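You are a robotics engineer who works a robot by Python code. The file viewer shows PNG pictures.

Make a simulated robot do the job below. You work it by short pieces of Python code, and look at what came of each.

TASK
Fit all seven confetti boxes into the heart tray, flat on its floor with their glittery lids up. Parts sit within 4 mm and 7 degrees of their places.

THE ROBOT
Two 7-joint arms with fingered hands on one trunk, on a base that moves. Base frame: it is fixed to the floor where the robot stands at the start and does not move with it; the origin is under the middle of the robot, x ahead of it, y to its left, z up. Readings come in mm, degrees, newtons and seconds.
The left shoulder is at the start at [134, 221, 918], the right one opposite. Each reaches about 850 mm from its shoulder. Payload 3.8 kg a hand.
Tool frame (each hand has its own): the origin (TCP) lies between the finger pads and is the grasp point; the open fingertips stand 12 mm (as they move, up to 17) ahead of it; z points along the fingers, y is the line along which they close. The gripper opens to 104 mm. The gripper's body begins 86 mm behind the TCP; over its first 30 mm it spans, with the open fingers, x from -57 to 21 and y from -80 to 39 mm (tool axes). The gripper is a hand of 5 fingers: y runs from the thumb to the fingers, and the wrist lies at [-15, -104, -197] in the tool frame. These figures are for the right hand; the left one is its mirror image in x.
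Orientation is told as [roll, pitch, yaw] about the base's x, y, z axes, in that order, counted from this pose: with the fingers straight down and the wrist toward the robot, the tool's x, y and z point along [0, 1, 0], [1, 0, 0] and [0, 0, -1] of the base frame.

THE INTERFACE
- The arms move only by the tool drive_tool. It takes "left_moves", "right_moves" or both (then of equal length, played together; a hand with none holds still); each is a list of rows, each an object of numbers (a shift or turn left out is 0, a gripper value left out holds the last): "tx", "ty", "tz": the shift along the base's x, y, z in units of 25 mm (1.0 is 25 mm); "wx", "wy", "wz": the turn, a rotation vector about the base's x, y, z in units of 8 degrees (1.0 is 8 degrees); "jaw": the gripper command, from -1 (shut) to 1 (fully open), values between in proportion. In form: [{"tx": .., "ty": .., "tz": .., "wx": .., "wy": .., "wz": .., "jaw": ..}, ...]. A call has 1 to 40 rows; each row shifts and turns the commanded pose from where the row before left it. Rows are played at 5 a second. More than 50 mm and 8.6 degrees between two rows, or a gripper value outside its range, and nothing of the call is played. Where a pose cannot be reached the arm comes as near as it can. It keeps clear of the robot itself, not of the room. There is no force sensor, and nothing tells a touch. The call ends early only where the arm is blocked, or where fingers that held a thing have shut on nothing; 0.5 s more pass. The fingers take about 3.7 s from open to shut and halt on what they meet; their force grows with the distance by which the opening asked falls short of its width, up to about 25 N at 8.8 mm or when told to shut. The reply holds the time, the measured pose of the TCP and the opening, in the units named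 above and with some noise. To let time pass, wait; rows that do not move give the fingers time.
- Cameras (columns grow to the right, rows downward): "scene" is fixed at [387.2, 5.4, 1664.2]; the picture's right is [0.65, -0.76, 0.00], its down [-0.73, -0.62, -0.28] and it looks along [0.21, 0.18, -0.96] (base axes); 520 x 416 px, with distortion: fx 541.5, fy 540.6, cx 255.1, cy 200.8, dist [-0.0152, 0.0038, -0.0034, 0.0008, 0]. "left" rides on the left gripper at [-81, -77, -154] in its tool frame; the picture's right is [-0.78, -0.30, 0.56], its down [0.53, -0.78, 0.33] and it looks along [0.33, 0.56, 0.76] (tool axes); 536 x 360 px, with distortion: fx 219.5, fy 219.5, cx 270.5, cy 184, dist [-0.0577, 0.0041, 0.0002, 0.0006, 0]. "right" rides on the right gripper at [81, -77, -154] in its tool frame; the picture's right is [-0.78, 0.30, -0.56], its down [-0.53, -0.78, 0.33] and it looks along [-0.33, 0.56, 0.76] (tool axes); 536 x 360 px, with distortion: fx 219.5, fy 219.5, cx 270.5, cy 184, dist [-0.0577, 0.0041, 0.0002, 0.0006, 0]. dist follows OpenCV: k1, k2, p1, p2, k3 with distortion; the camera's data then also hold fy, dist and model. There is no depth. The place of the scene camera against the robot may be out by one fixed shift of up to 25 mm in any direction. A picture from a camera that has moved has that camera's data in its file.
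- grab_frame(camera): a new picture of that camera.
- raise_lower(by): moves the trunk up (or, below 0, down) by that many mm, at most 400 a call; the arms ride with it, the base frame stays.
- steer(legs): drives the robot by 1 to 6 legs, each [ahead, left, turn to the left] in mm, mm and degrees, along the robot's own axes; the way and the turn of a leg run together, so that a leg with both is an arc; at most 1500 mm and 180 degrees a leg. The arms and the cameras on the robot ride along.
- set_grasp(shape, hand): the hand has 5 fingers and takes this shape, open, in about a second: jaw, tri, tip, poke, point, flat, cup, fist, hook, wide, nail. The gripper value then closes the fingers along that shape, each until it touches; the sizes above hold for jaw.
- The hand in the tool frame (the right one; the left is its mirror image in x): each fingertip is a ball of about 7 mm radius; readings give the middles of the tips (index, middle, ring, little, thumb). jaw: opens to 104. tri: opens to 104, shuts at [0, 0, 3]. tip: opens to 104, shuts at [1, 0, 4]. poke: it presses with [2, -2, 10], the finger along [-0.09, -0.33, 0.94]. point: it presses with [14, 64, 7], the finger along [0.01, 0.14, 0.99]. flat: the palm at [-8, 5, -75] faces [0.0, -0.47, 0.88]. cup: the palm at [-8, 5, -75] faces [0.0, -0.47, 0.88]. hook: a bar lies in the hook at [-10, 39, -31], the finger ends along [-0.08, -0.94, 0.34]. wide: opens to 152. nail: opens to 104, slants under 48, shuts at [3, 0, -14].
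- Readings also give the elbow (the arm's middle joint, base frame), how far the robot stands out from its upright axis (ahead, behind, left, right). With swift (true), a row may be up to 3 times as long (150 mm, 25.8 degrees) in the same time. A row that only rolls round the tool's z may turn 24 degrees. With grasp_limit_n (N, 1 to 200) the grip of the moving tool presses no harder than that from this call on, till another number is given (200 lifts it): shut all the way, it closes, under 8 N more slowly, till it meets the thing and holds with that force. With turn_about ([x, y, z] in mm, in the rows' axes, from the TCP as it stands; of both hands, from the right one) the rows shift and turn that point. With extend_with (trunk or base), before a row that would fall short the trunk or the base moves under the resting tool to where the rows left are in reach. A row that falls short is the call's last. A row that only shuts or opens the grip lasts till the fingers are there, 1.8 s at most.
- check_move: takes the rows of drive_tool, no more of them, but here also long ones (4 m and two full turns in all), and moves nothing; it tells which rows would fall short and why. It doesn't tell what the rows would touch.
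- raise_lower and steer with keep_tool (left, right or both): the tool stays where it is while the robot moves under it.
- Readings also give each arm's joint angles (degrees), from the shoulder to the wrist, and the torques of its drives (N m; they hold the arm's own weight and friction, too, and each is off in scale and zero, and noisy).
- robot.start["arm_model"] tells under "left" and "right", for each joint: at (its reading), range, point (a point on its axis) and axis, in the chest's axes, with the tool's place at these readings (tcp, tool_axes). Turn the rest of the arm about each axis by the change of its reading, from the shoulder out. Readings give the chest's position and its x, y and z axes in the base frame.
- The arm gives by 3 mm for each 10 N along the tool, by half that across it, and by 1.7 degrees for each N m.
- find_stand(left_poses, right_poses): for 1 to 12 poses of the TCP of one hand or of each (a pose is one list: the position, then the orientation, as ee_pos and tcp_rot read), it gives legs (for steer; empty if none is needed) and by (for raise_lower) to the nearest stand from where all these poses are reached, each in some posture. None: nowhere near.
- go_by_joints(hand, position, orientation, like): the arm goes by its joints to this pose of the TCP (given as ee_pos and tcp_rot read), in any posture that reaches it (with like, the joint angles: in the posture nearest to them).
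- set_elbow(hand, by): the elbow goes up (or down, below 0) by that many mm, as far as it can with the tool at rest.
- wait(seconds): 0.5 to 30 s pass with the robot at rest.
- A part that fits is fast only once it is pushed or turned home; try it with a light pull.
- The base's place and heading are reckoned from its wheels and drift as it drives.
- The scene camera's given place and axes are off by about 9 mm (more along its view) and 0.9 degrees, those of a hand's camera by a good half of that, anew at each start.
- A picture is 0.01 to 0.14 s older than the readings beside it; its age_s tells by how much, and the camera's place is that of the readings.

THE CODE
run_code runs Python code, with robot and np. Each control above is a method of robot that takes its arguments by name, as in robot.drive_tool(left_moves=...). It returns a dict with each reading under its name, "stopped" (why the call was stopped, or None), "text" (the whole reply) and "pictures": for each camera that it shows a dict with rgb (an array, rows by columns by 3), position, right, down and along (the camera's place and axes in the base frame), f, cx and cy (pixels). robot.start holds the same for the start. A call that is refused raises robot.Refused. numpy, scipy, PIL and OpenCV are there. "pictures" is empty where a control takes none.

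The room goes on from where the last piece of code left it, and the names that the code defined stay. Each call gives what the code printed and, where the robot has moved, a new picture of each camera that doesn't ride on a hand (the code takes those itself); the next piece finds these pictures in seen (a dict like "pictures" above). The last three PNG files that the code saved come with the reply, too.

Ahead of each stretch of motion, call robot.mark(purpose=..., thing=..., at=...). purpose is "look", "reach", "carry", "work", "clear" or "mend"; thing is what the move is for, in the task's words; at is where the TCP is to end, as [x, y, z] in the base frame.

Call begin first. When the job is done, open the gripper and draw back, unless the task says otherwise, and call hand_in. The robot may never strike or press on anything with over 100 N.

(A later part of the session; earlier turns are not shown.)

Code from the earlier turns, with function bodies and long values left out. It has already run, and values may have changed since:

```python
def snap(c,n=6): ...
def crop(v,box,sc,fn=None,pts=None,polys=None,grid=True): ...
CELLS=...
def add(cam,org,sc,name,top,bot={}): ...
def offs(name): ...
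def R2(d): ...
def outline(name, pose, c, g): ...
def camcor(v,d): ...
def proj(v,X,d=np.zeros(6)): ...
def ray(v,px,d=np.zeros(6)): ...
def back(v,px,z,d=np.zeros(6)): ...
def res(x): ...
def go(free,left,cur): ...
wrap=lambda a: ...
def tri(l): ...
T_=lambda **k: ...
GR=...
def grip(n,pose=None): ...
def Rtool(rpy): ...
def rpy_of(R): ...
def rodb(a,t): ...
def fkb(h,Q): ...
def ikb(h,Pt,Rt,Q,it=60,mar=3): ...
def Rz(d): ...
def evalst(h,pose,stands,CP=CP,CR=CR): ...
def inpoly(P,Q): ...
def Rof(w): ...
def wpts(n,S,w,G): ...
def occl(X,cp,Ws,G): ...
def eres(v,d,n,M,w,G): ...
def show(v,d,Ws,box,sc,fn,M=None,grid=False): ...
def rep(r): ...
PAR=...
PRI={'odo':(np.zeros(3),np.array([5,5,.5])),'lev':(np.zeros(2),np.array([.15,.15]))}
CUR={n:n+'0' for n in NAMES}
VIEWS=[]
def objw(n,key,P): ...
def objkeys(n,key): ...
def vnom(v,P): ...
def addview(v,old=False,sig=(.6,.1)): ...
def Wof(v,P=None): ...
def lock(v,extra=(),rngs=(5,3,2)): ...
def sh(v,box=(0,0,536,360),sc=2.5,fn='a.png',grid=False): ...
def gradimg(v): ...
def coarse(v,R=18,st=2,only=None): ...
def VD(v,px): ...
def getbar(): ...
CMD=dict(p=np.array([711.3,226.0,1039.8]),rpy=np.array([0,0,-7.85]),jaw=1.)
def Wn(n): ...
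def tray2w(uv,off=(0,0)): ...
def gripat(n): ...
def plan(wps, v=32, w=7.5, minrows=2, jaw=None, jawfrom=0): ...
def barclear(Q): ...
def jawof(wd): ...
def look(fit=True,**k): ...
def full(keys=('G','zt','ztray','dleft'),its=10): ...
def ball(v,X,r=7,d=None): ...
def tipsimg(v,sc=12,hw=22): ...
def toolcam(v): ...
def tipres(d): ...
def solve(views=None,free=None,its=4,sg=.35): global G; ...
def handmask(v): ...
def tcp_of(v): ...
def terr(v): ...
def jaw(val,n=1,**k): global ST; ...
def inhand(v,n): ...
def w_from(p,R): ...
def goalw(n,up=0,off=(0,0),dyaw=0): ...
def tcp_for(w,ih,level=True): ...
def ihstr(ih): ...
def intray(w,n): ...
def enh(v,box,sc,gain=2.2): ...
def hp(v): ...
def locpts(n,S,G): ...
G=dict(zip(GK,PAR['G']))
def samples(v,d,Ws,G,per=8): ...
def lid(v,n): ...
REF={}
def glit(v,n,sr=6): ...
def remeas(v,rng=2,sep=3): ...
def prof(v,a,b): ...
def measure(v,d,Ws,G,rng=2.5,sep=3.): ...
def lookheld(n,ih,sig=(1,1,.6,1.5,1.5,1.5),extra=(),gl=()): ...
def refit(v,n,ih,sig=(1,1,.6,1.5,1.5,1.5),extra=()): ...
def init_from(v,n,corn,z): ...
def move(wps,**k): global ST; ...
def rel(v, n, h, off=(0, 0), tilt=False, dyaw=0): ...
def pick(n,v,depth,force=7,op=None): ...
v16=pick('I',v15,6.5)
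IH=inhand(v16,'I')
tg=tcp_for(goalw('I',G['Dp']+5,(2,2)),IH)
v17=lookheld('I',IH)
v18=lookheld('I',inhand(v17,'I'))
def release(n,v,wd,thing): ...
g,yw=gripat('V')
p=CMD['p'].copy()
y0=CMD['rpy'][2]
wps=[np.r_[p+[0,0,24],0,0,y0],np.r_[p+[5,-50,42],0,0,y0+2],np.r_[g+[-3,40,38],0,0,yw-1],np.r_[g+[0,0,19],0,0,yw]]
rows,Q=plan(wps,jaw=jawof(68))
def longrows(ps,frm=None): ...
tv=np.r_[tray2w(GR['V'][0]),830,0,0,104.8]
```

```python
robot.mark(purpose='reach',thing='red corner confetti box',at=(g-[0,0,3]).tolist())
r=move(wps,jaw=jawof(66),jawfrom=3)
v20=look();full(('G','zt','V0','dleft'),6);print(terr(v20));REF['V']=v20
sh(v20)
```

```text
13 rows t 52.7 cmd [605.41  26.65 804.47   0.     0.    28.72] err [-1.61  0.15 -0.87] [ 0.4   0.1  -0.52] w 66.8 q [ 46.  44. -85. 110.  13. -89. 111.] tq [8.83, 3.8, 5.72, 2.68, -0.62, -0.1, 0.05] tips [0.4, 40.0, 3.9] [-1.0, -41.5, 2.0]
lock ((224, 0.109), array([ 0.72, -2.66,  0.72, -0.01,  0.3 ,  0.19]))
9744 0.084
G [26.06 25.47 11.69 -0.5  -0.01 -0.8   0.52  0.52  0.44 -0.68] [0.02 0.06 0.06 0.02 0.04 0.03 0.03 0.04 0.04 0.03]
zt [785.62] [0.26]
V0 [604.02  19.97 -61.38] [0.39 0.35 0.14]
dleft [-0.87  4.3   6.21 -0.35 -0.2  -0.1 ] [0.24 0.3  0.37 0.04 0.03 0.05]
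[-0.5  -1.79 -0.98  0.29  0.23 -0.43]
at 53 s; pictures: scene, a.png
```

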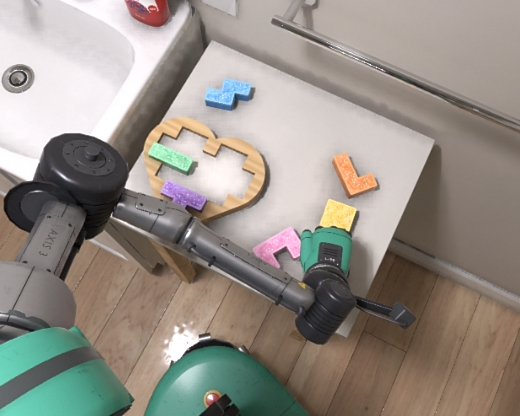

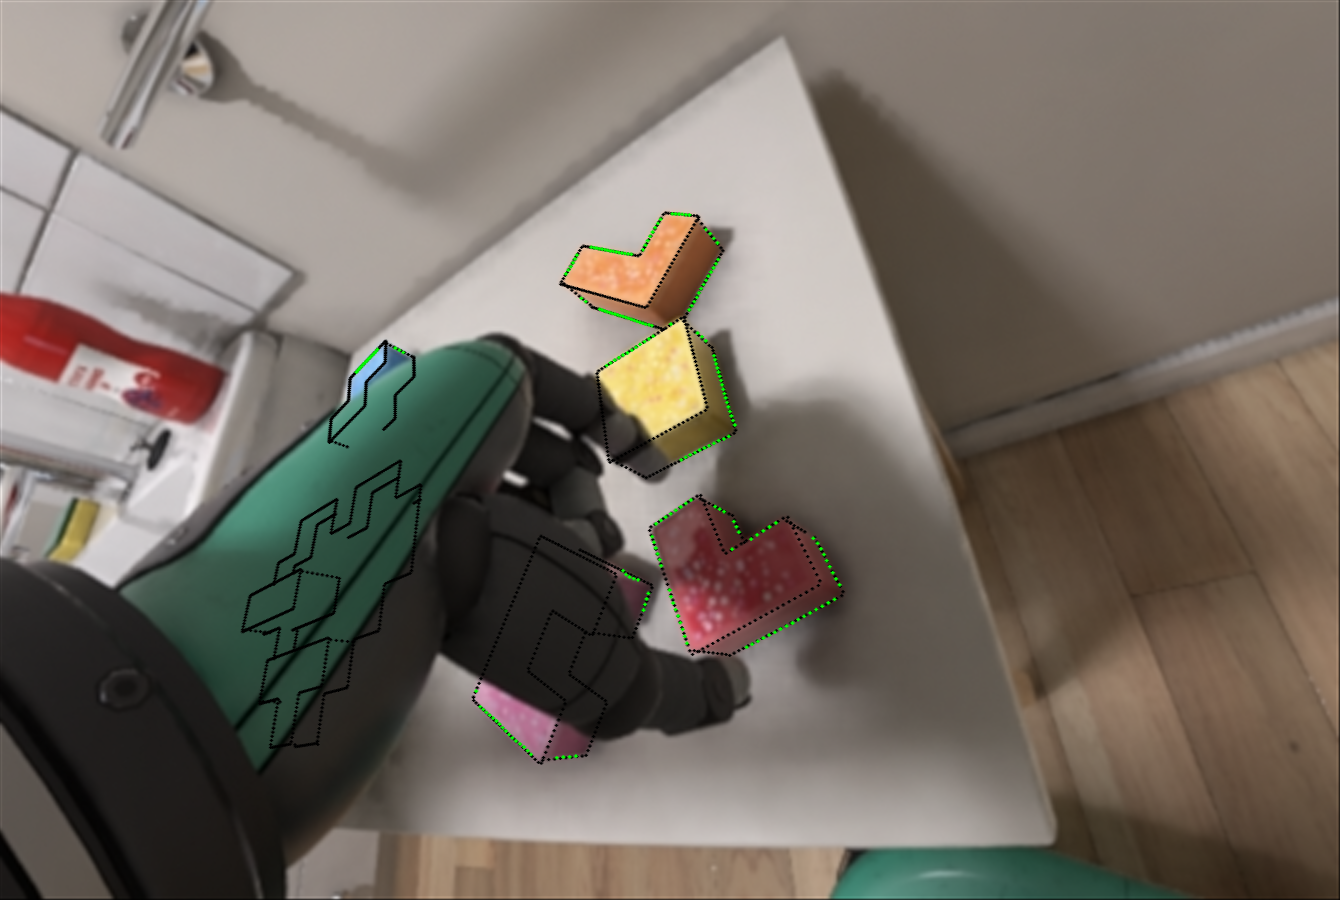

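```python
v21=pick('V',v20,3.2)
sh(v21,(220,140,380,310),7,'b.png',True)
```

```text
4 rows t 53.8 cmd [605.66  28.72 783.4    0.     0.    29.06] err [-1.96 -0.22  0.6 ] [ 0.2   0.   -0.26] w 66.8 q [ 44.  43. -86. 107.  12. -87. 112.] tq [8.95, 2.58, 5.69, 2.49, -0.62, -0.14, 0.03] tips [0.4, 40.0, 3.9] [-1.0, -41.5, 2.0]
jaw None 55.5 [603.9, 28.7, 784.2] [0.2, 0.0, 28.8] w 45.3 [-0.2, 29.3, 3.6] [0.1, -32.5, 3.0]
fit (288, 0.078) inhand was [ -5.56  -4.34  -3.2    0.     0.   -90.  ] 
  glitter(39) [ -6.6   -6.01  -1.86  -0.56  -0.14 -90.63] both [ -6.32  -5.75  -1.31  -0.22  -0.53 -90.53] 
  terr [-1.27 -1.16  1.3   0.26  0.21 -0.28] in tray(u,v,h,tu,tv,yaw) [336.04 -94.48 -17.56   0.31   0.12 -76.53]
at 56 s; pictures: scene, b.png
```

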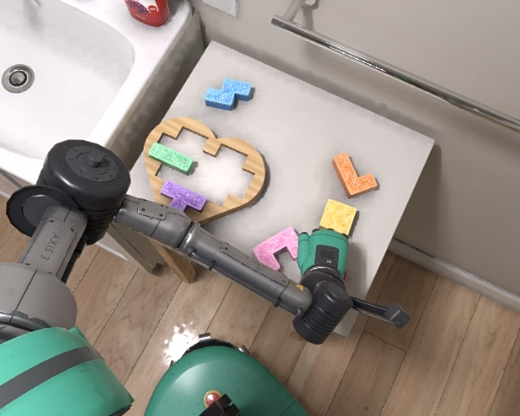

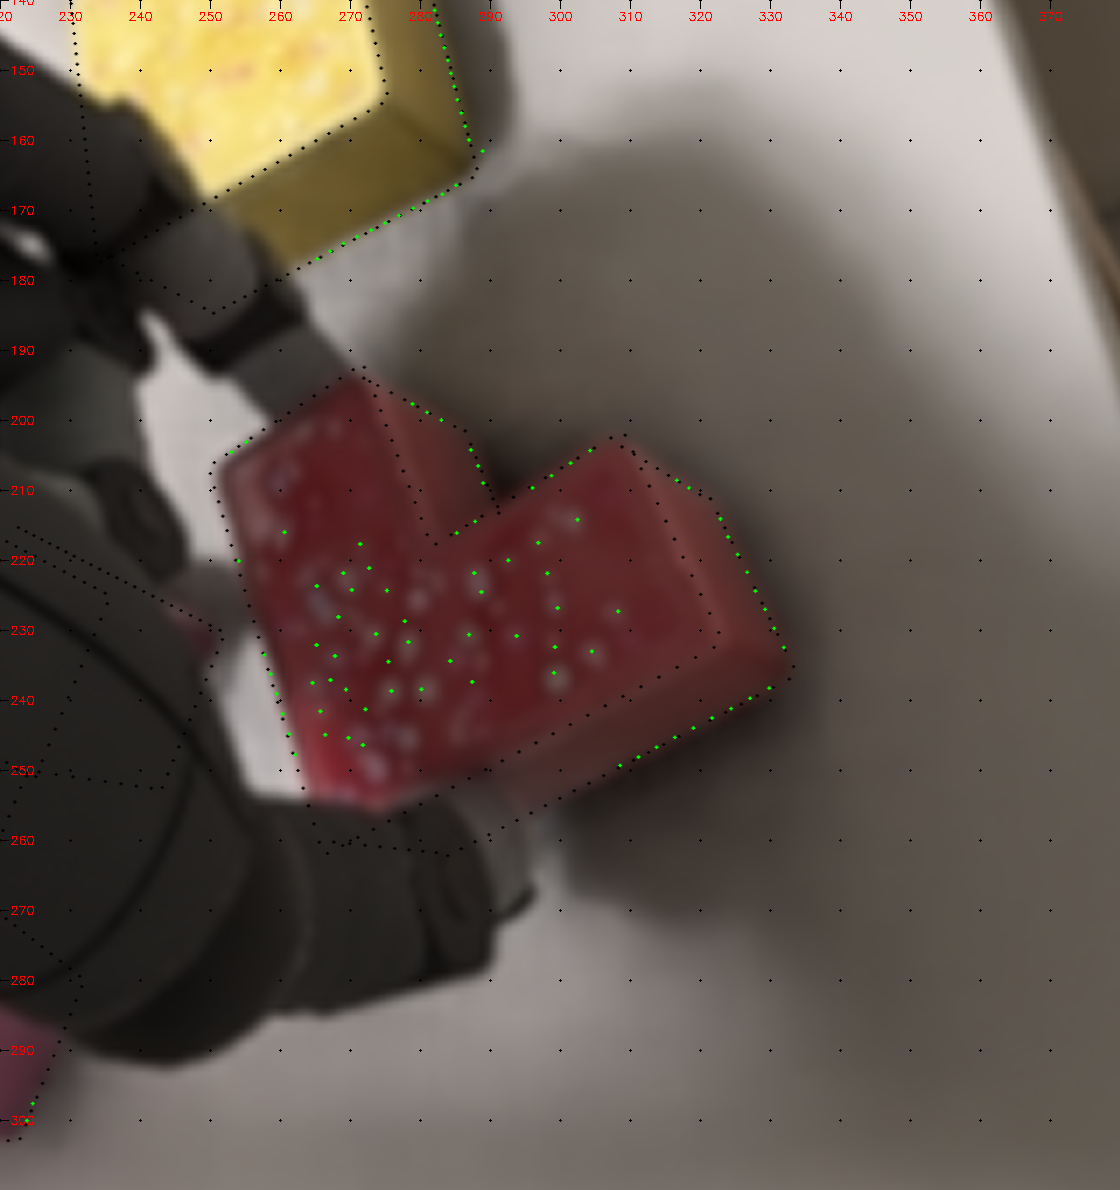

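```python
IH=inhand(v21,'V');p=CMD['p'].copy();y0=CMD['rpy'][2]
robot.mark(purpose='carry',thing='red corner confetti box',at=tcp_for(goalw('V'),IH)[:3].tolist())
r=move([np.r_[p+[0,0,14],0,0,y0],np.r_[p+[2,8,34],0,0,y0+2]],v=10)
v22=lookheld('V',IH)
```

```text
6 rows t 57.1 cmd [607.66  36.72 817.4    0.     0.    31.06] err [-0.86 -0.82  0.9 ] [ 0.2   0.   -0.16] w 45.6 q [ 45.  46. -83. 112.  14. -91. 111.] tq [8.98, 2.79, 6.16, 2.29, -0.51, -0.23, 0.05] tips [-0.2, 29.3, 3.6] [0.1, -32.5, 3.0]
fit (281, 0.066) inhand was [ -6.32  -5.75  -1.31  -0.22  -0.53 -90.53] 
  glitter(38) [ -6.44  -5.82  -1.15   0.58  -0.45 -90.35] both [ -6.53  -5.91  -1.35   0.36  -0.49 -90.39] 
  terr [-0.34 -2.11  1.11  0.1   0.1  -0.08] in tray(u,v,h,tu,tv,yaw) [330.17 -89.68  16.29   0.24   0.54 -74.19]
at 57 s; pictures: scene
```

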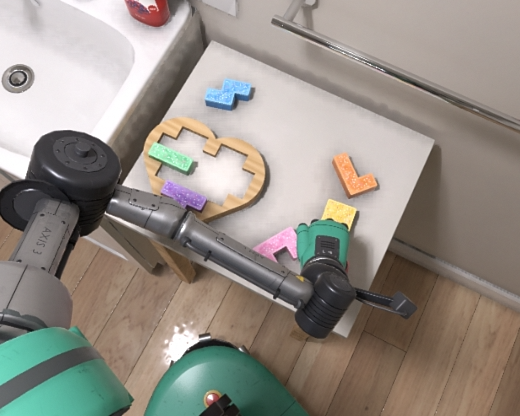

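```python
IH=inhand(v22,'V');p=CMD['p'].copy()
a=tcp_for(goalw('V',21,(85,8)),IH);tg=tcp_for(goalw('V',16.5,(2.5,4.5)),IH)
wps=[np.r_[622,130,824,0,0,62],a-[0,0,0,0,0,2],tg]
r=move(wps,v=20,w=5.5)
v23=lookheld('V',IH)
sh(v23,(160,100,420,360),5,'b.png')
```

```text
21 rows t 61.5 cmd [605.53 370.91 818.72   0.     0.   105.16] err [ 0.37  0.19 -0.12] [ 0.    0.2  -0.16] w 45.3 q [ 33.  69. -59.  92.  44. -93. 139.] tq [7.75, 13.8, 6.44, 0.9, -0.38, -0.32, -0.01] tips [-0.2, 29.3, 3.6] [-0.8, -31.8, 2.9]
fit (278, 0.07) inhand was [ -6.53  -5.91  -1.35   0.36  -0.49 -90.39] 
  glitter(39) [ -7.09  -5.57  -1.25   0.    -0.85 -89.37] both [ -6.93  -5.43  -0.95   0.28  -1.11 -89.29] 
  terr [ 1.41 -0.1   0.67  0.19  0.2  -0.18] in tray(u,v,h,tu,tv,yaw) [ 2.31  6.17 16.77 -0.48  0.91  0.91]
at 62 s; pictures: scene, b.png
```

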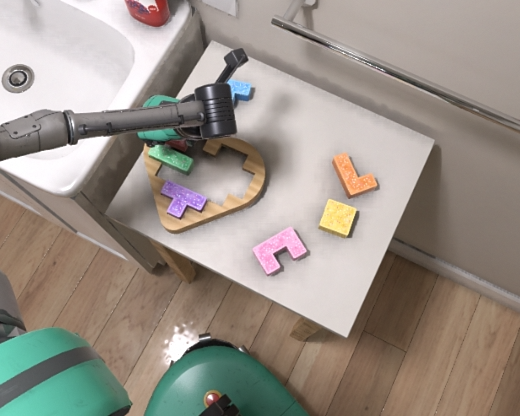

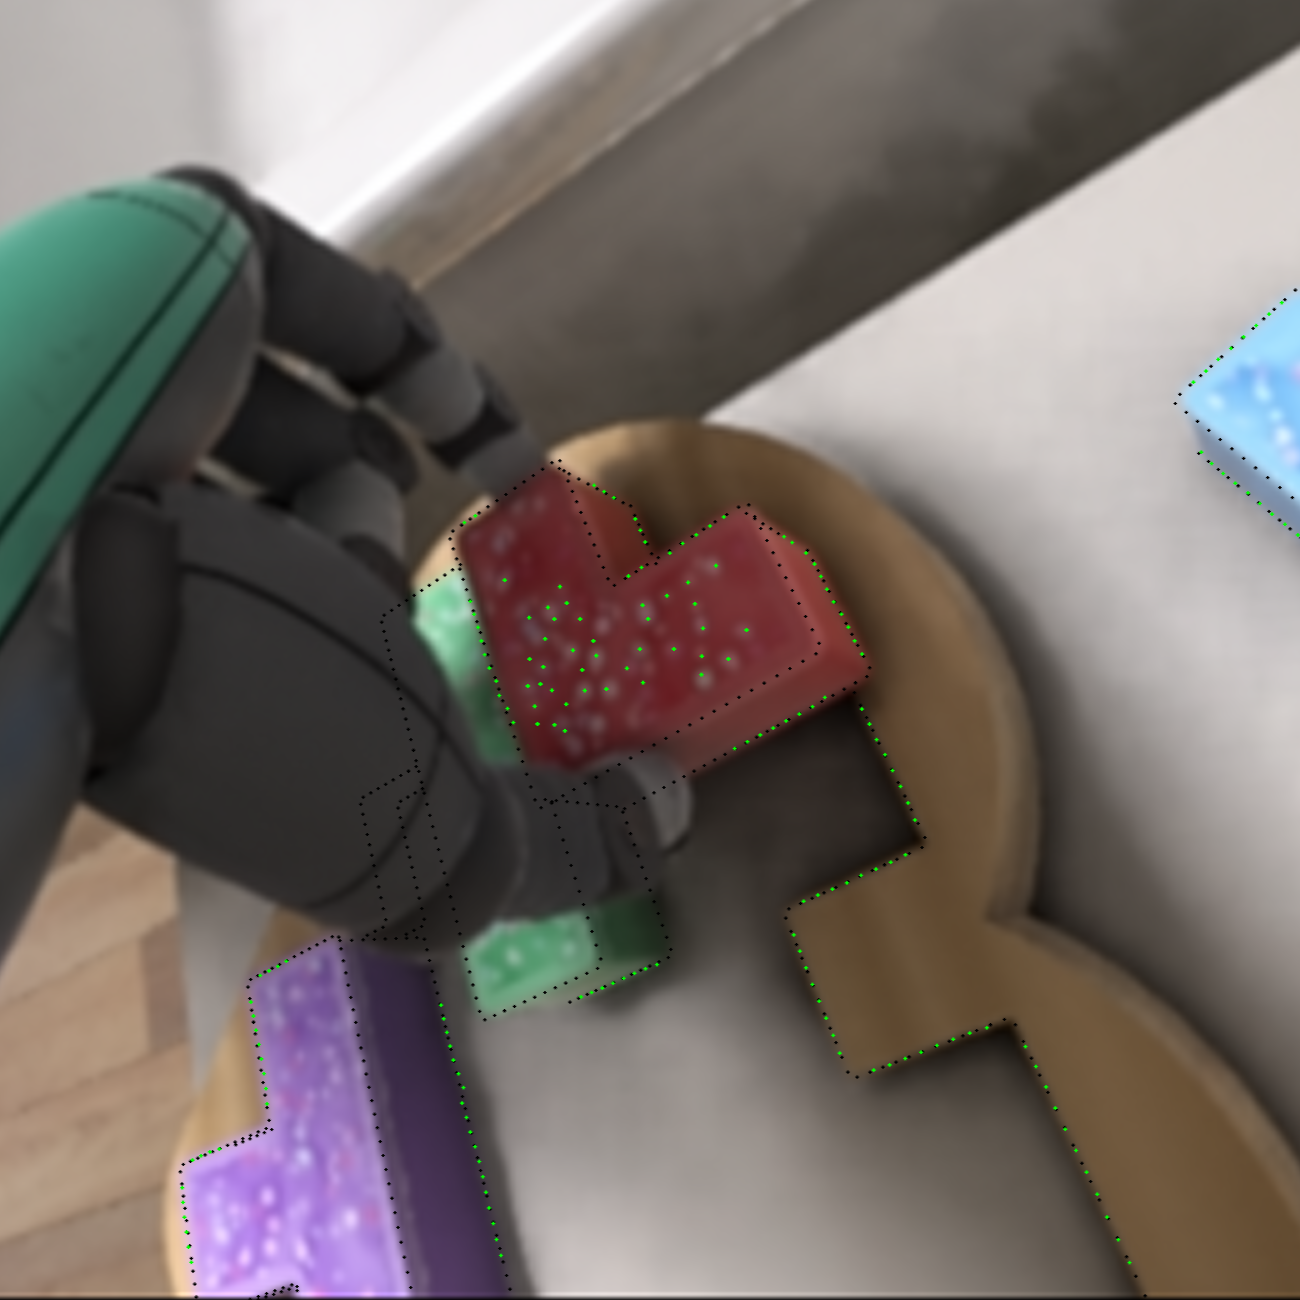

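```python
r=move([rel(v23,'V',14.2,(2,-.2))],v=4)
v24=lookheld('V',inhand(v23,'V'));q=intray(Wn('V'),'V')
if -1.3<q[1]<.6 and abs(q[5])<.8:
    r=move([rel(v24,'V',6,(1.8,min(q[1],-.2)))],v=3.5)
    v25=lookheld('V',inhand(v24,'V'));sh(v25,(220,140,380,310),7,'b.png',True)
```

```text
4 rows t 62.7 cmd [599.35 369.71 816.14   0.     0.   104.25] err [-0.55  0.09  0.96] [ 0.1   0.   -0.25] w 45.3 q [ 32.  70. -59.  93.  44. -92. 140.] tq [7.61, 13.93, 6.2, 0.75, -0.45, -0.33, -0.04] tips [-0.2, 29.3, 3.6] [-1.8, -32.8, 3.1]
fit (263, 0.081) inhand was [ -6.93  -5.43  -0.95   0.28  -1.11 -89.29] 
  glitter(39) [ -6.84  -5.6   -0.93   0.26  -1.08 -89.58] both [ -6.75  -5.52  -0.75   0.42  -1.21 -89.55] 
  terr [ 0.79 -0.19  0.87  0.2   0.02 -0.21] in tray(u,v,h,tu,tv,yaw) [ 1.89 -1.07 14.17 -0.61  1.2  -0.28]
4 rows t 63.8 cmd [599.31 369.76 807.97   0.     0.   104.53] err [-0.81  0.24  0.03] [ 0.    0.   -0.13] w 45.3 q [ 32.  69. -59.  92.  43. -91. 140.] tq [8.01, 12.67, 6.27, 0.52, -0.45, -0.32, -0.06] tips [0.3, 29.9, 4.0] [0.0, -32.1, 3.0]
fit (250, 0.081) inhand was [ -6.75  -5.52  -0.75   0.42  -1.21 -89.55] 
  glitter(40) [ -6.63  -4.6   -1.05   0.25  -0.14 -89.91] both [ -6.55  -4.52  -0.91   0.26  -0.4  -89.9 ] 
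  terr [ 0.64  0.46  1.02  0.18 -0.01 -0.13] in tray(u,v,h,tu,tv,yaw) [ 0.47 -1.15  6.31 -0.44  0.42 -0.27]
at 64 s; pictures: scene, b.png
```

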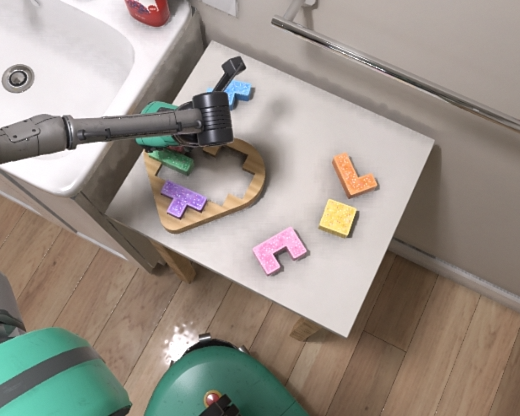

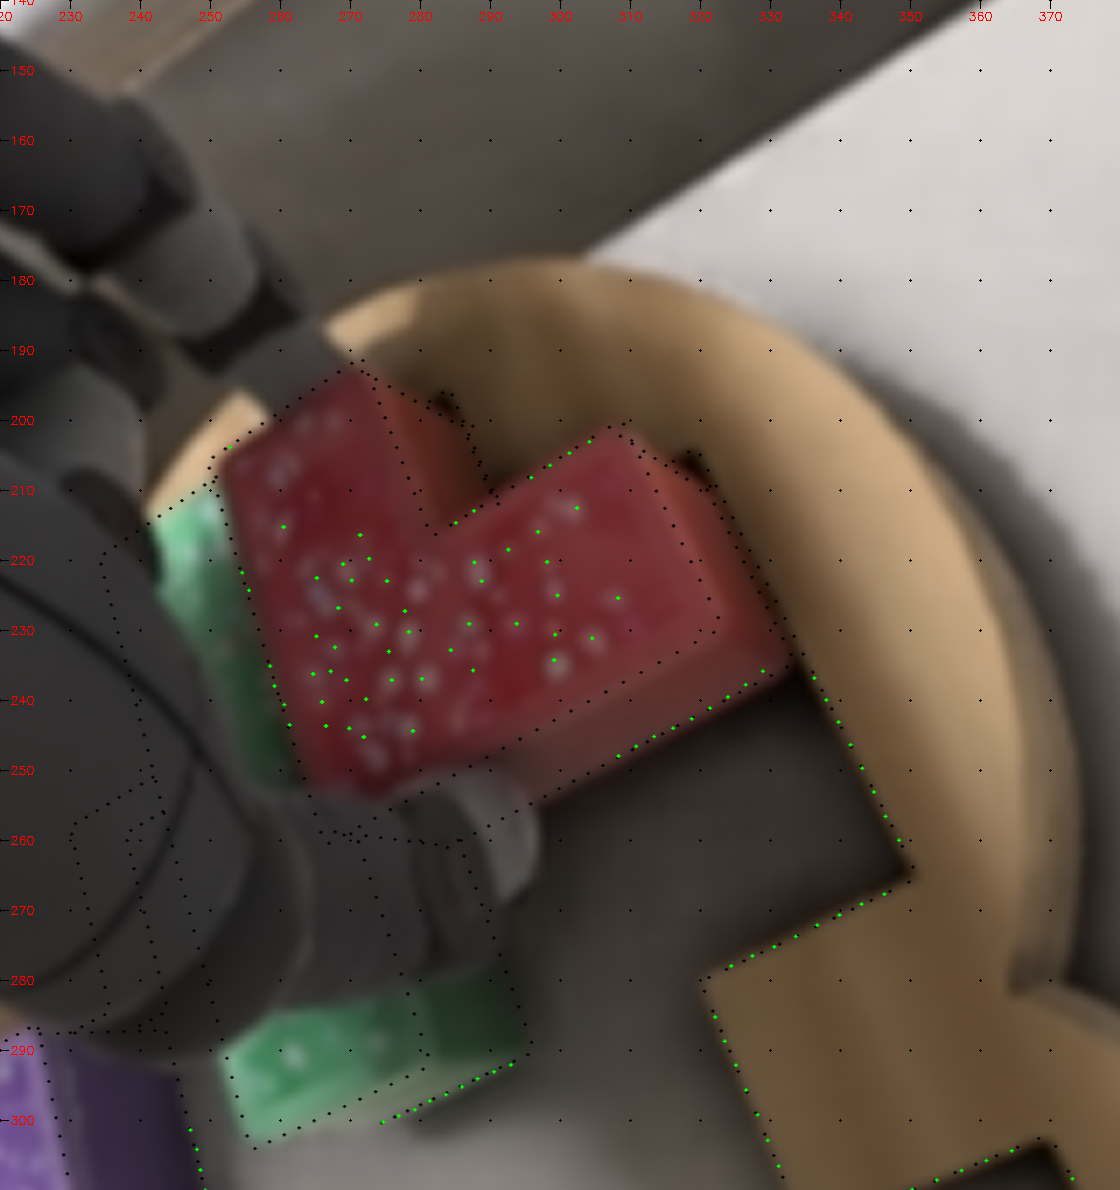

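```python
r=move([rel(v25,'V',2,(-.7,-.2)),rel(v25,'V',0,(-.8,-.2))],v=3.5)
v26=lookheld('V',inhand(v25,'V'));q=intray(Wn('V'),'V')
def renew(n,v):
    key=n+'p%d'%len(VIEWS);PAR[key]=Wn(n)[[0,1,5]].copy();PRI[key]=(PAR[key].copy(),np.array([1,1,1.5]));CUR[n]=key;v['objs'][n]=key;return key
if q[2]<1 and q[0]<0:
    v27=release('V',v26,63,'red corner confetti box')
    sh(v27,(220,140,380,310),7,'b.png',True)
GR['U']=((3.5,4.5),90,25)
g,yw=gripat('U');print(g,yw);p=CMD['p'].copy();y0=CMD['rpy'][2]
wps=[np.r_[p+[0,0,22],0,0,y0],np.r_[p+[0,-30,45],0,0,y0-25],np.r_[g+[0,30,48],0,0,yw+20],np.r_[g+[0,0,19],0,0,yw]]
rows,Q=plan(wps,w=8.3);print(len(rows));print(robot.check_move(left_moves=rows+[dict(tz=-1)])['text'])
```

```text
4 rows t 65.1 cmd [599.89 371.2  801.66   0.     0.   104.8 ] err [-0.79  1.    0.44] [ 0.  -0.  -0.3] w 45.3 q [ 31.  69. -60.  90.  43. -91. 140.] tq [7.72, 12.79, 6.22, 0.57, -0.43, -0.33, -0.04] tips [0.3, 29.9, 4.0] [0.0, -32.1, 3.0]
fit (252, 0.09) inhand was [ -6.55  -4.52  -0.91   0.26  -0.4  -89.9 ] 
  glitter(40) [ -6.63  -4.56  -1.09   0.34   0.08 -89.96] both [ -6.52  -4.46  -0.91   0.41  -0.26 -89.93] 
  terr [ 0.85  0.99  0.95  0.15  0.04 -0.36] in tray(u,v,h,tu,tv,yaw) [-1.21  0.04 -0.06 -0.56  0.22 -0.26]
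jaw None 66.6 [599.1, 372.1, 802.2] [0.0, 0.0, 104.4] w 65.6 [-0.4, 39.3, 4.4] [0.3, -40.1, 2.3]
((253, 0.09), array([ 0.47,  0.37, -0.12,  0.12,  0.16, -0.11])) placed [-0.57  0.32  0.    0.    0.   -0.34]
[578.   115.97 785.62] -109.21998657734625
29
every row is in reach
left fingertips at the last pose, as now bent (base frame): [[565.0, 79.0, 777.0], [588.0, 117.0, 829.0], [604.0, 114.0, 837.0], [615.0, 112.0, 844.0], [591.0, 154.0, 778.0]]
at 67 s; pictures: scene, b.png
```

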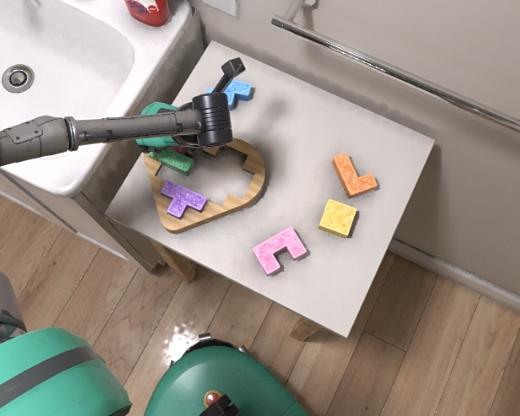

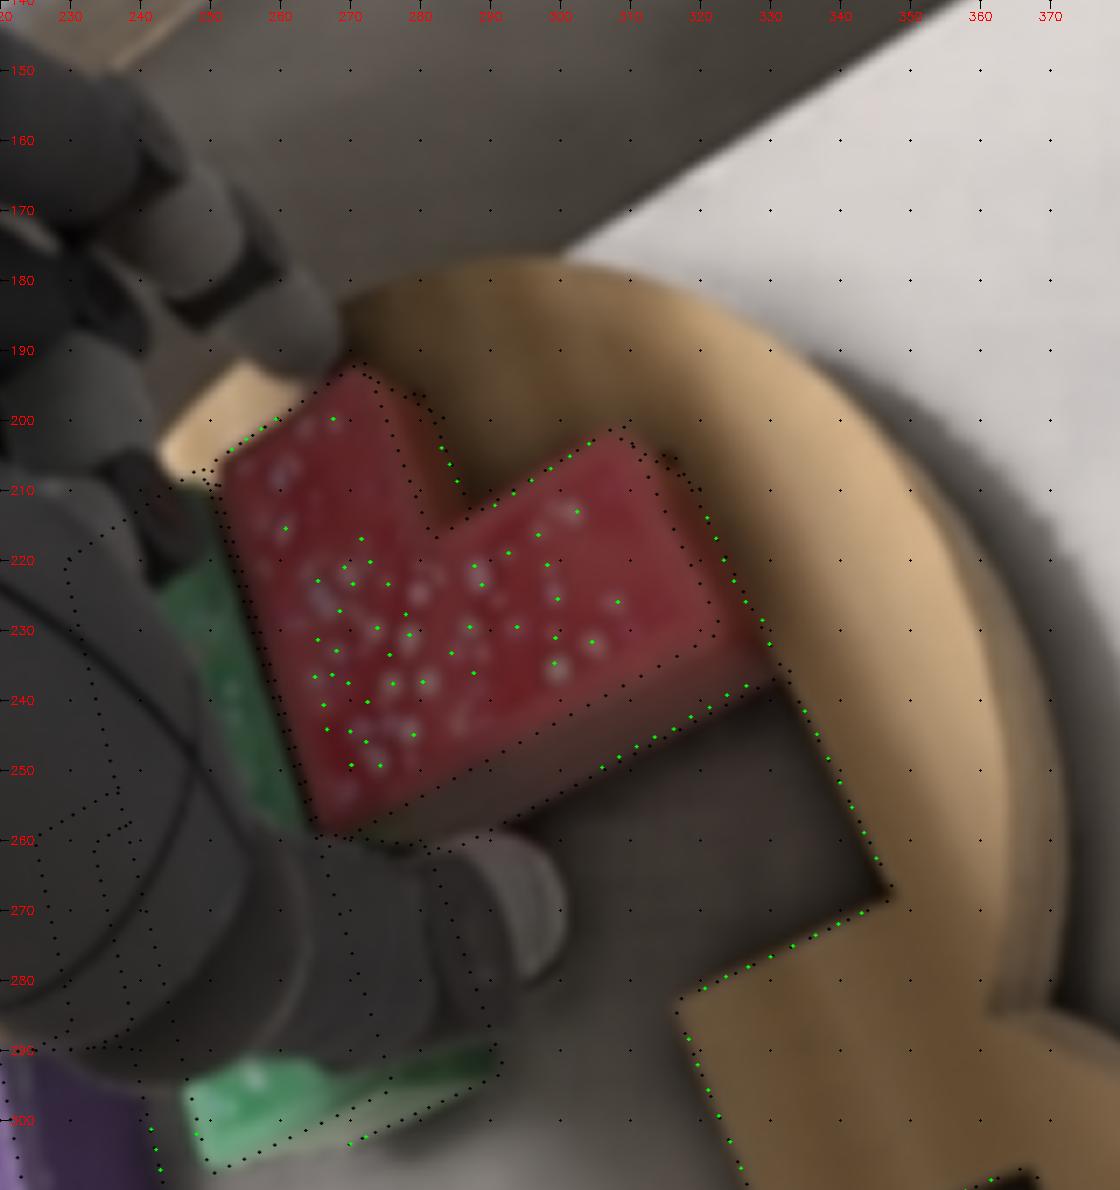

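```python
robot.mark(purpose='reach',thing='pink U confetti box',at=(g-[0,0,3]).tolist())
r=move(wps,w=8.3,jaw=jawof(42),jawfrom=5)
v28=look();full(('G','zt','U0','dleft'),6);print(terr(v28));REF['U']=v28
sh(v28)
```

```text
29 rows t 72.8 cmd [ 578.    115.97  804.62    0.      0.   -109.22] err [ 0.6  -0.17  0.18] [ 0.1  -0.1  -0.18] w 42.5 q [ 33.  61. -57.  91. 103. -64. -91.] tq [9.05, 9.19, 6.76, 1.7, 0.58, -0.02, -0.01] tips [-0.1, 28.2, 3.9] [0.7, -29.1, 2.7]
lock ((147, 0.096), array([ 0.24, -2.63,  0.98,  0.24,  0.16,  0.14]))
11754 0.083
G [26.04 25.42 11.69 -0.5  -0.01 -0.78  0.52  0.53  0.46 -0.68] [0.02 0.05 0.06 0.02 0.03 0.02 0.02 0.04 0.04 0.02]
zt [785.73] [0.2]
U0 [574.81 106.43 -19.21] [0.21 0.2  0.06]
dleft [-1.09  4.13  6.47 -0.35 -0.17 -0.1 ] [0.17 0.21 0.25 0.03 0.03 0.04]
[ 0.31 -0.5   1.77 -0.04 -0.2  -0.08]
at 73 s; pictures: scene, a.png
```

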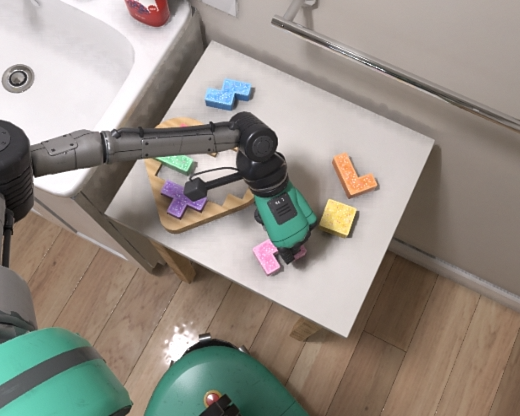

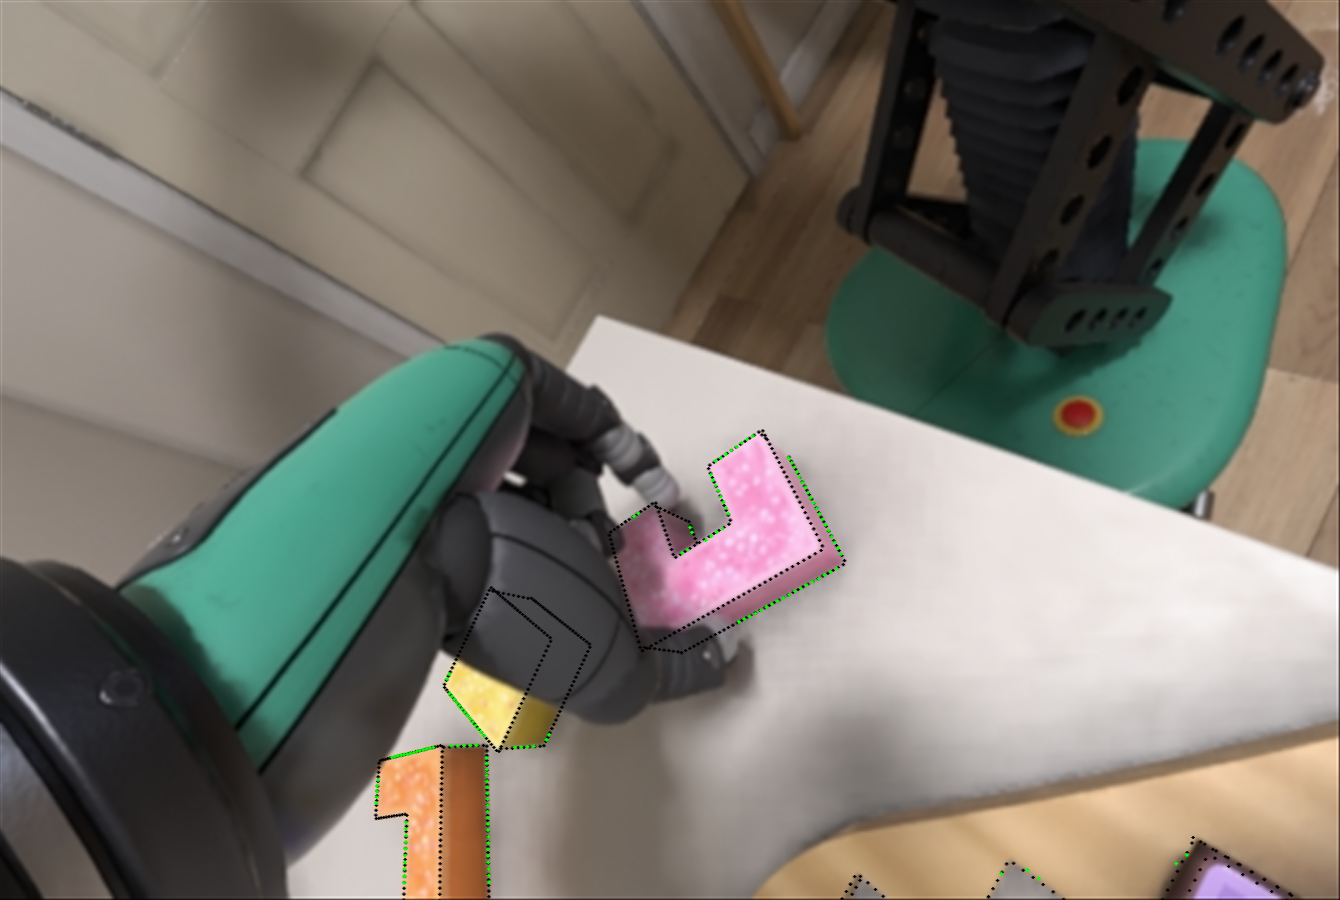

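```python
v29=pick('U',v28,3.0)
sh(v29,(220,140,380,310),7,'b.png',True)
```

```text
5 rows t 74.3 cmd [ 577.92  116.77  780.96    0.      0.   -109.13] err [-0.72 -1.27  0.44] [ 0.1  -0.2  -0.17] w 42.5 q [ 32.  59. -58.  88. 103. -63. -93.] tq [9.15, 10.12, 6.73, 1.98, 0.56, -0.07, 0.05] tips [-0.1, 28.2, 3.9] [0.7, -29.1, 2.7]
jaw None 76.0 [577.4, 115.8, 781.6] [0.1, -0.2, -109.3] w 21.9 [0.4, 17.4, 3.8] [0.1, -19.4, 3.7]
fit (189, 0.057) inhand was [ 0.   10.42 -3.    0.    0.   90.  ] 
  glitter(46) [ 1.28 10.23 -3.78 -0.17  0.14 90.05] both [ 1.26 10.19 -3.81 -0.22  0.24 90.08] 
  terr [-1.28  0.46  1.71 -0.05 -0.13 -0.07] in tray(u,v,h,tu,tv,yaw) [ 183.15 -101.26  -17.08   -0.16    0.24 -123.9 ]
at 76 s; pictures: scene, b.png
```

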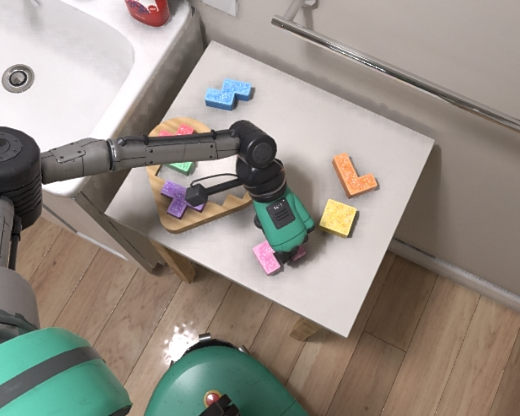

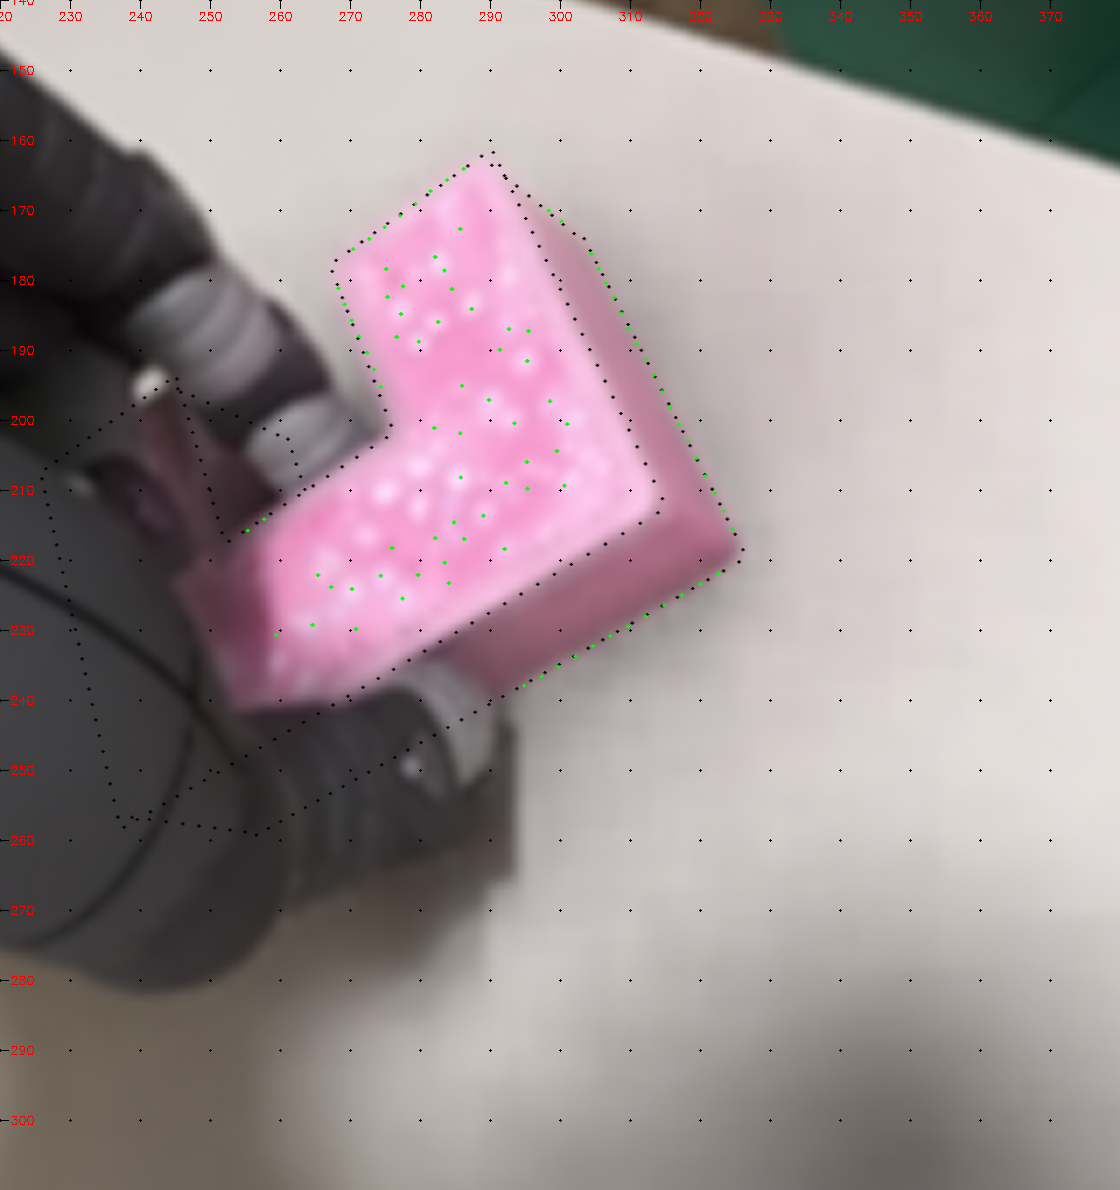

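```python
IH=inhand(v29,'U');p=CMD['p'].copy();y0=CMD['rpy'][2]
a=tcp_for(goalw('U',21,(40,10)),IH);tg=tcp_for(goalw('U',16.5,(4,4)),IH)
robot.mark(purpose='carry',thing='pink U confetti box',at=tcp_for(goalw('U'),IH)[:3].tolist())
wps=[np.r_[p+[0,0,16],0,0,y0+1],np.r_[p+[15,30,39],0,0,y0+35],a-[0,0,0,0,0,2],tg]
r=move(wps,v=13,w=6.5)
def fresh(*ns):
    ks=[]
    for n in ns:
        key=n+'p%d'%len(VIEWS);PAR[key]=Wn(n)[[0,1,5]].copy();PRI[key]=(PAR[key].copy(),np.array([.7,.7,1.]));CUR[n]=key;ks.append(key)
    return ks
def status(): 
    for n in CELLS:
        if CUR[n][1]=='p': print(n,intray(Wn(n),n)[[0,1,5]],end='; ')
    print()
ks=fresh('I','V')
v30=lookheld('U',IH,extra=ks,gl=['I','V']);status()
sh(v30,(160,100,420,360),5,'b.png')
```

```text
26 rows t 81.6 cmd [621.   303.68 816.27   0.     0.    14.7 ] err [ 0.9  -0.48  0.53] [-0.1 -0.1 -0.3] w 19.3 q [  5.  86. -45. 110.  19. -38.  88.] tq [6.16, 15.37, 6.52, 0.57, -0.3, 0.08, -0.05] tips [-0.7, 17.1, 3.8] [-1.3, -18.8, 3.5]
fit (392, 0.098) inhand was [ 1.26 10.19 -3.81 -0.22  0.24 90.08] 
  glitter(45) [ 0.53 10.28 -3.   -0.93  1.05 90.43] both [ 0.61 10.36 -2.9  -0.74  0.96 90.47] 
  terr [ 0.91 -0.52  1.37 -0.01 -0.15 -0.3 ] in tray(u,v,h,tu,tv,yaw) [ 5.67  4.67 16.99 -0.81 -0.74  0.09]
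T [ 0.4  -0.55  0.24]; I [-1.18 -0.61  0.24]; V [-0.56  0.3  -0.33];
at 82 s; pictures: scene, b.png
```

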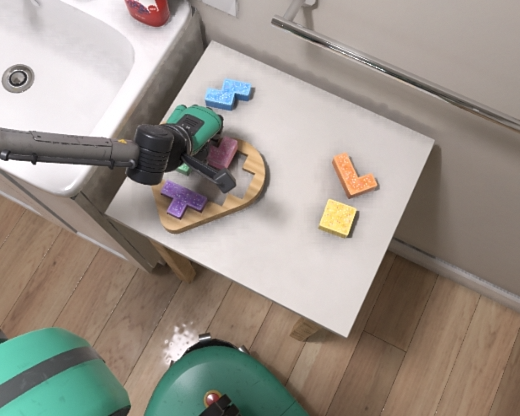

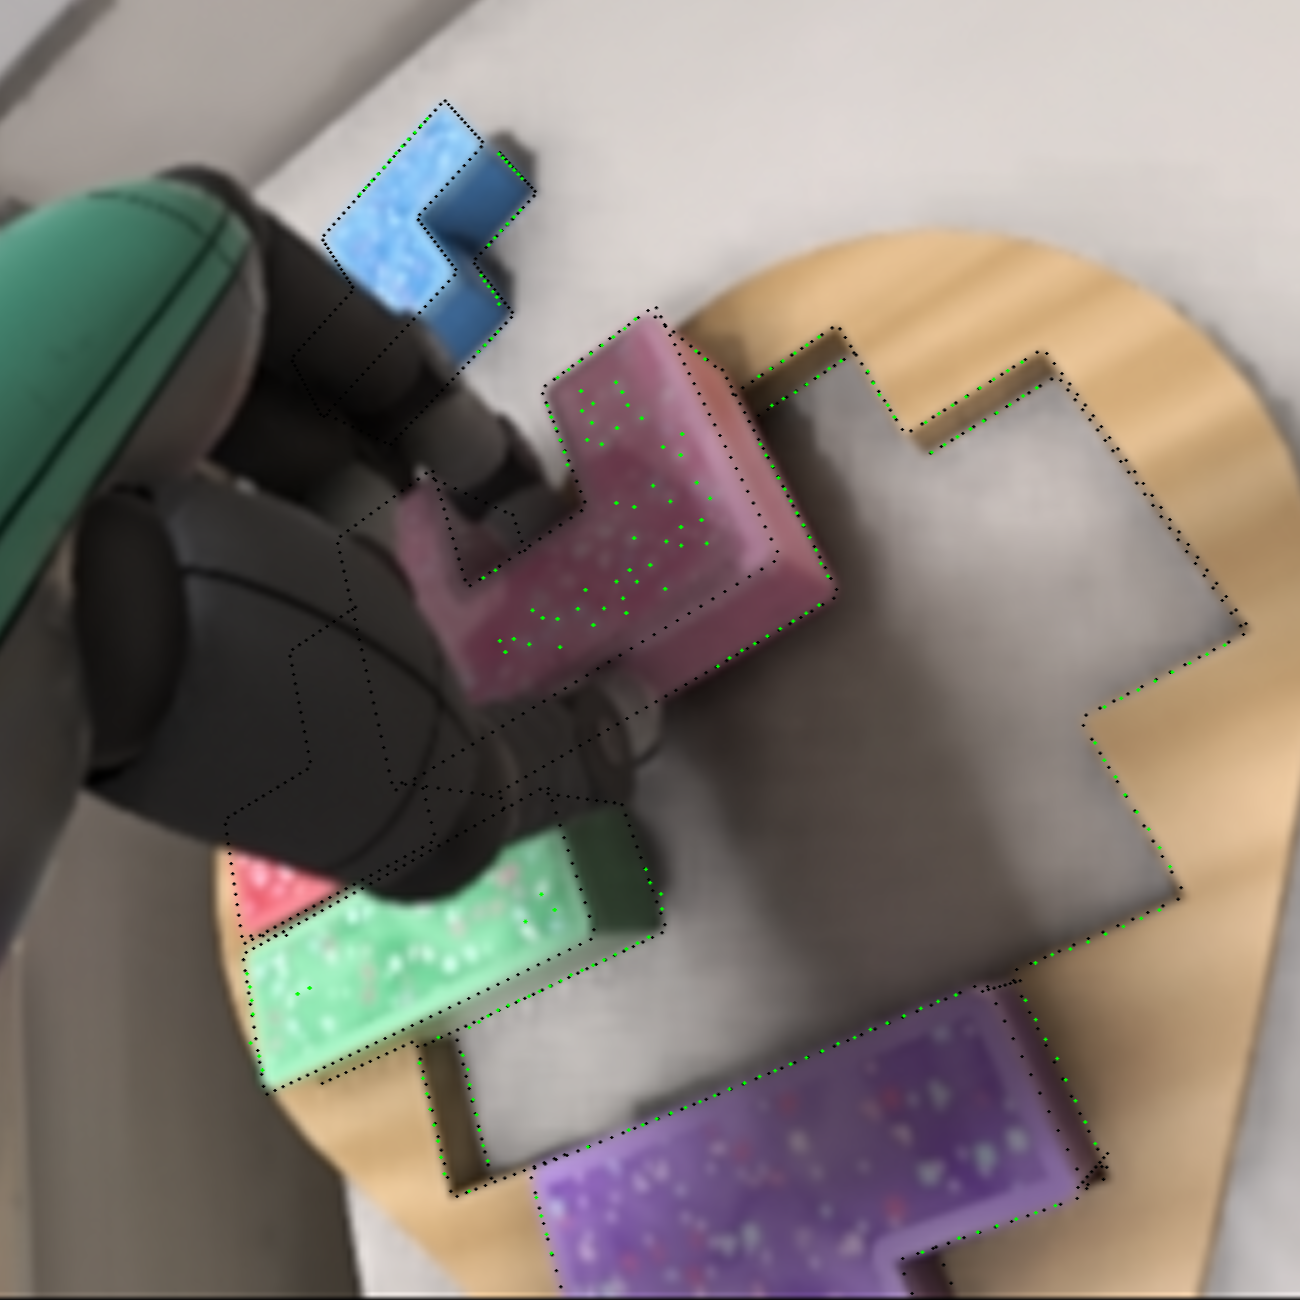

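```python
r=move([rel(v30,'U',14.5,(.4,-.1),tilt=True)],v=3.5)
v31=lookheld('U',inhand(v30,'U'));q=intray(Wn('U'),'U')
if -1.4<q[1]<.5 and abs(q[0])<.7 and abs(q[5])<.6:
    r=move([rel(v31,'U',7,(q[0]*.3,min(q[1],-.3)))],v=3.5)
    v32=lookheld('U',inhand(v31,'U'));sh(v32,(220,140,380,310),7,'b.png',True)
```

```text
4 rows t 82.8 cmd [614.8  307.21 813.63   0.75  -0.81  14.61] err [-0.3   0.39  1.07] [ 0.15  0.11 -0.11] w 19.3 q [  4.  87. -46. 110.  16. -38.  91.] tq [5.82, 16.6, 6.43, 0.51, -0.33, 0.08, -0.03] tips [-0.7, 17.1, 3.8] [-1.3, -18.8, 3.5]
fit (375, 0.088) inhand was [ 0.61 10.36 -2.9  -0.74  0.96 90.47] 
  glitter(45) [ 0.56 10.35 -2.92 -0.99  1.06 90.42] both [ 0.64 10.42 -2.81 -0.81  0.97 90.47] 
  terr [ 0.51 -0.49  0.85 -0.08  0.21 -0.15] in tray(u,v,h,tu,tv,yaw) [ 0.28 -0.57 13.83 -0.38 -0.14  0.15]
4 rows t 83.8 cmd [614.75 307.42 806.8    0.75  -0.81  14.46] err [0.15 0.18 0.9 ] [ 0.15  0.11 -0.06] w 18.9 q [  3.  86. -46. 109.  15. -37.  91.] tq [5.78, 15.71, 6.33, 0.55, -0.44, 0.05, 0.05] tips [-1.3, 16.1, 3.8] [-1.3, -18.8, 3.5]
fit (353, 0.093) inhand was [ 0.64 10.42 -2.81 -0.81  0.97 90.47] 
  glitter(37) [ 0.83 10.01 -2.93 -1.38  0.67 90.05] both [ 0.94 10.1  -2.79 -1.09  0.6  90.13] 
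  terr [ 0.34  0.37  0.57 -0.07  0.23 -0.05] in tray(u,v,h,tu,tv,yaw) [-1.   -0.68  6.7  -0.02 -0.41 -0.24]
at 84 s; pictures: scene, b.png
```

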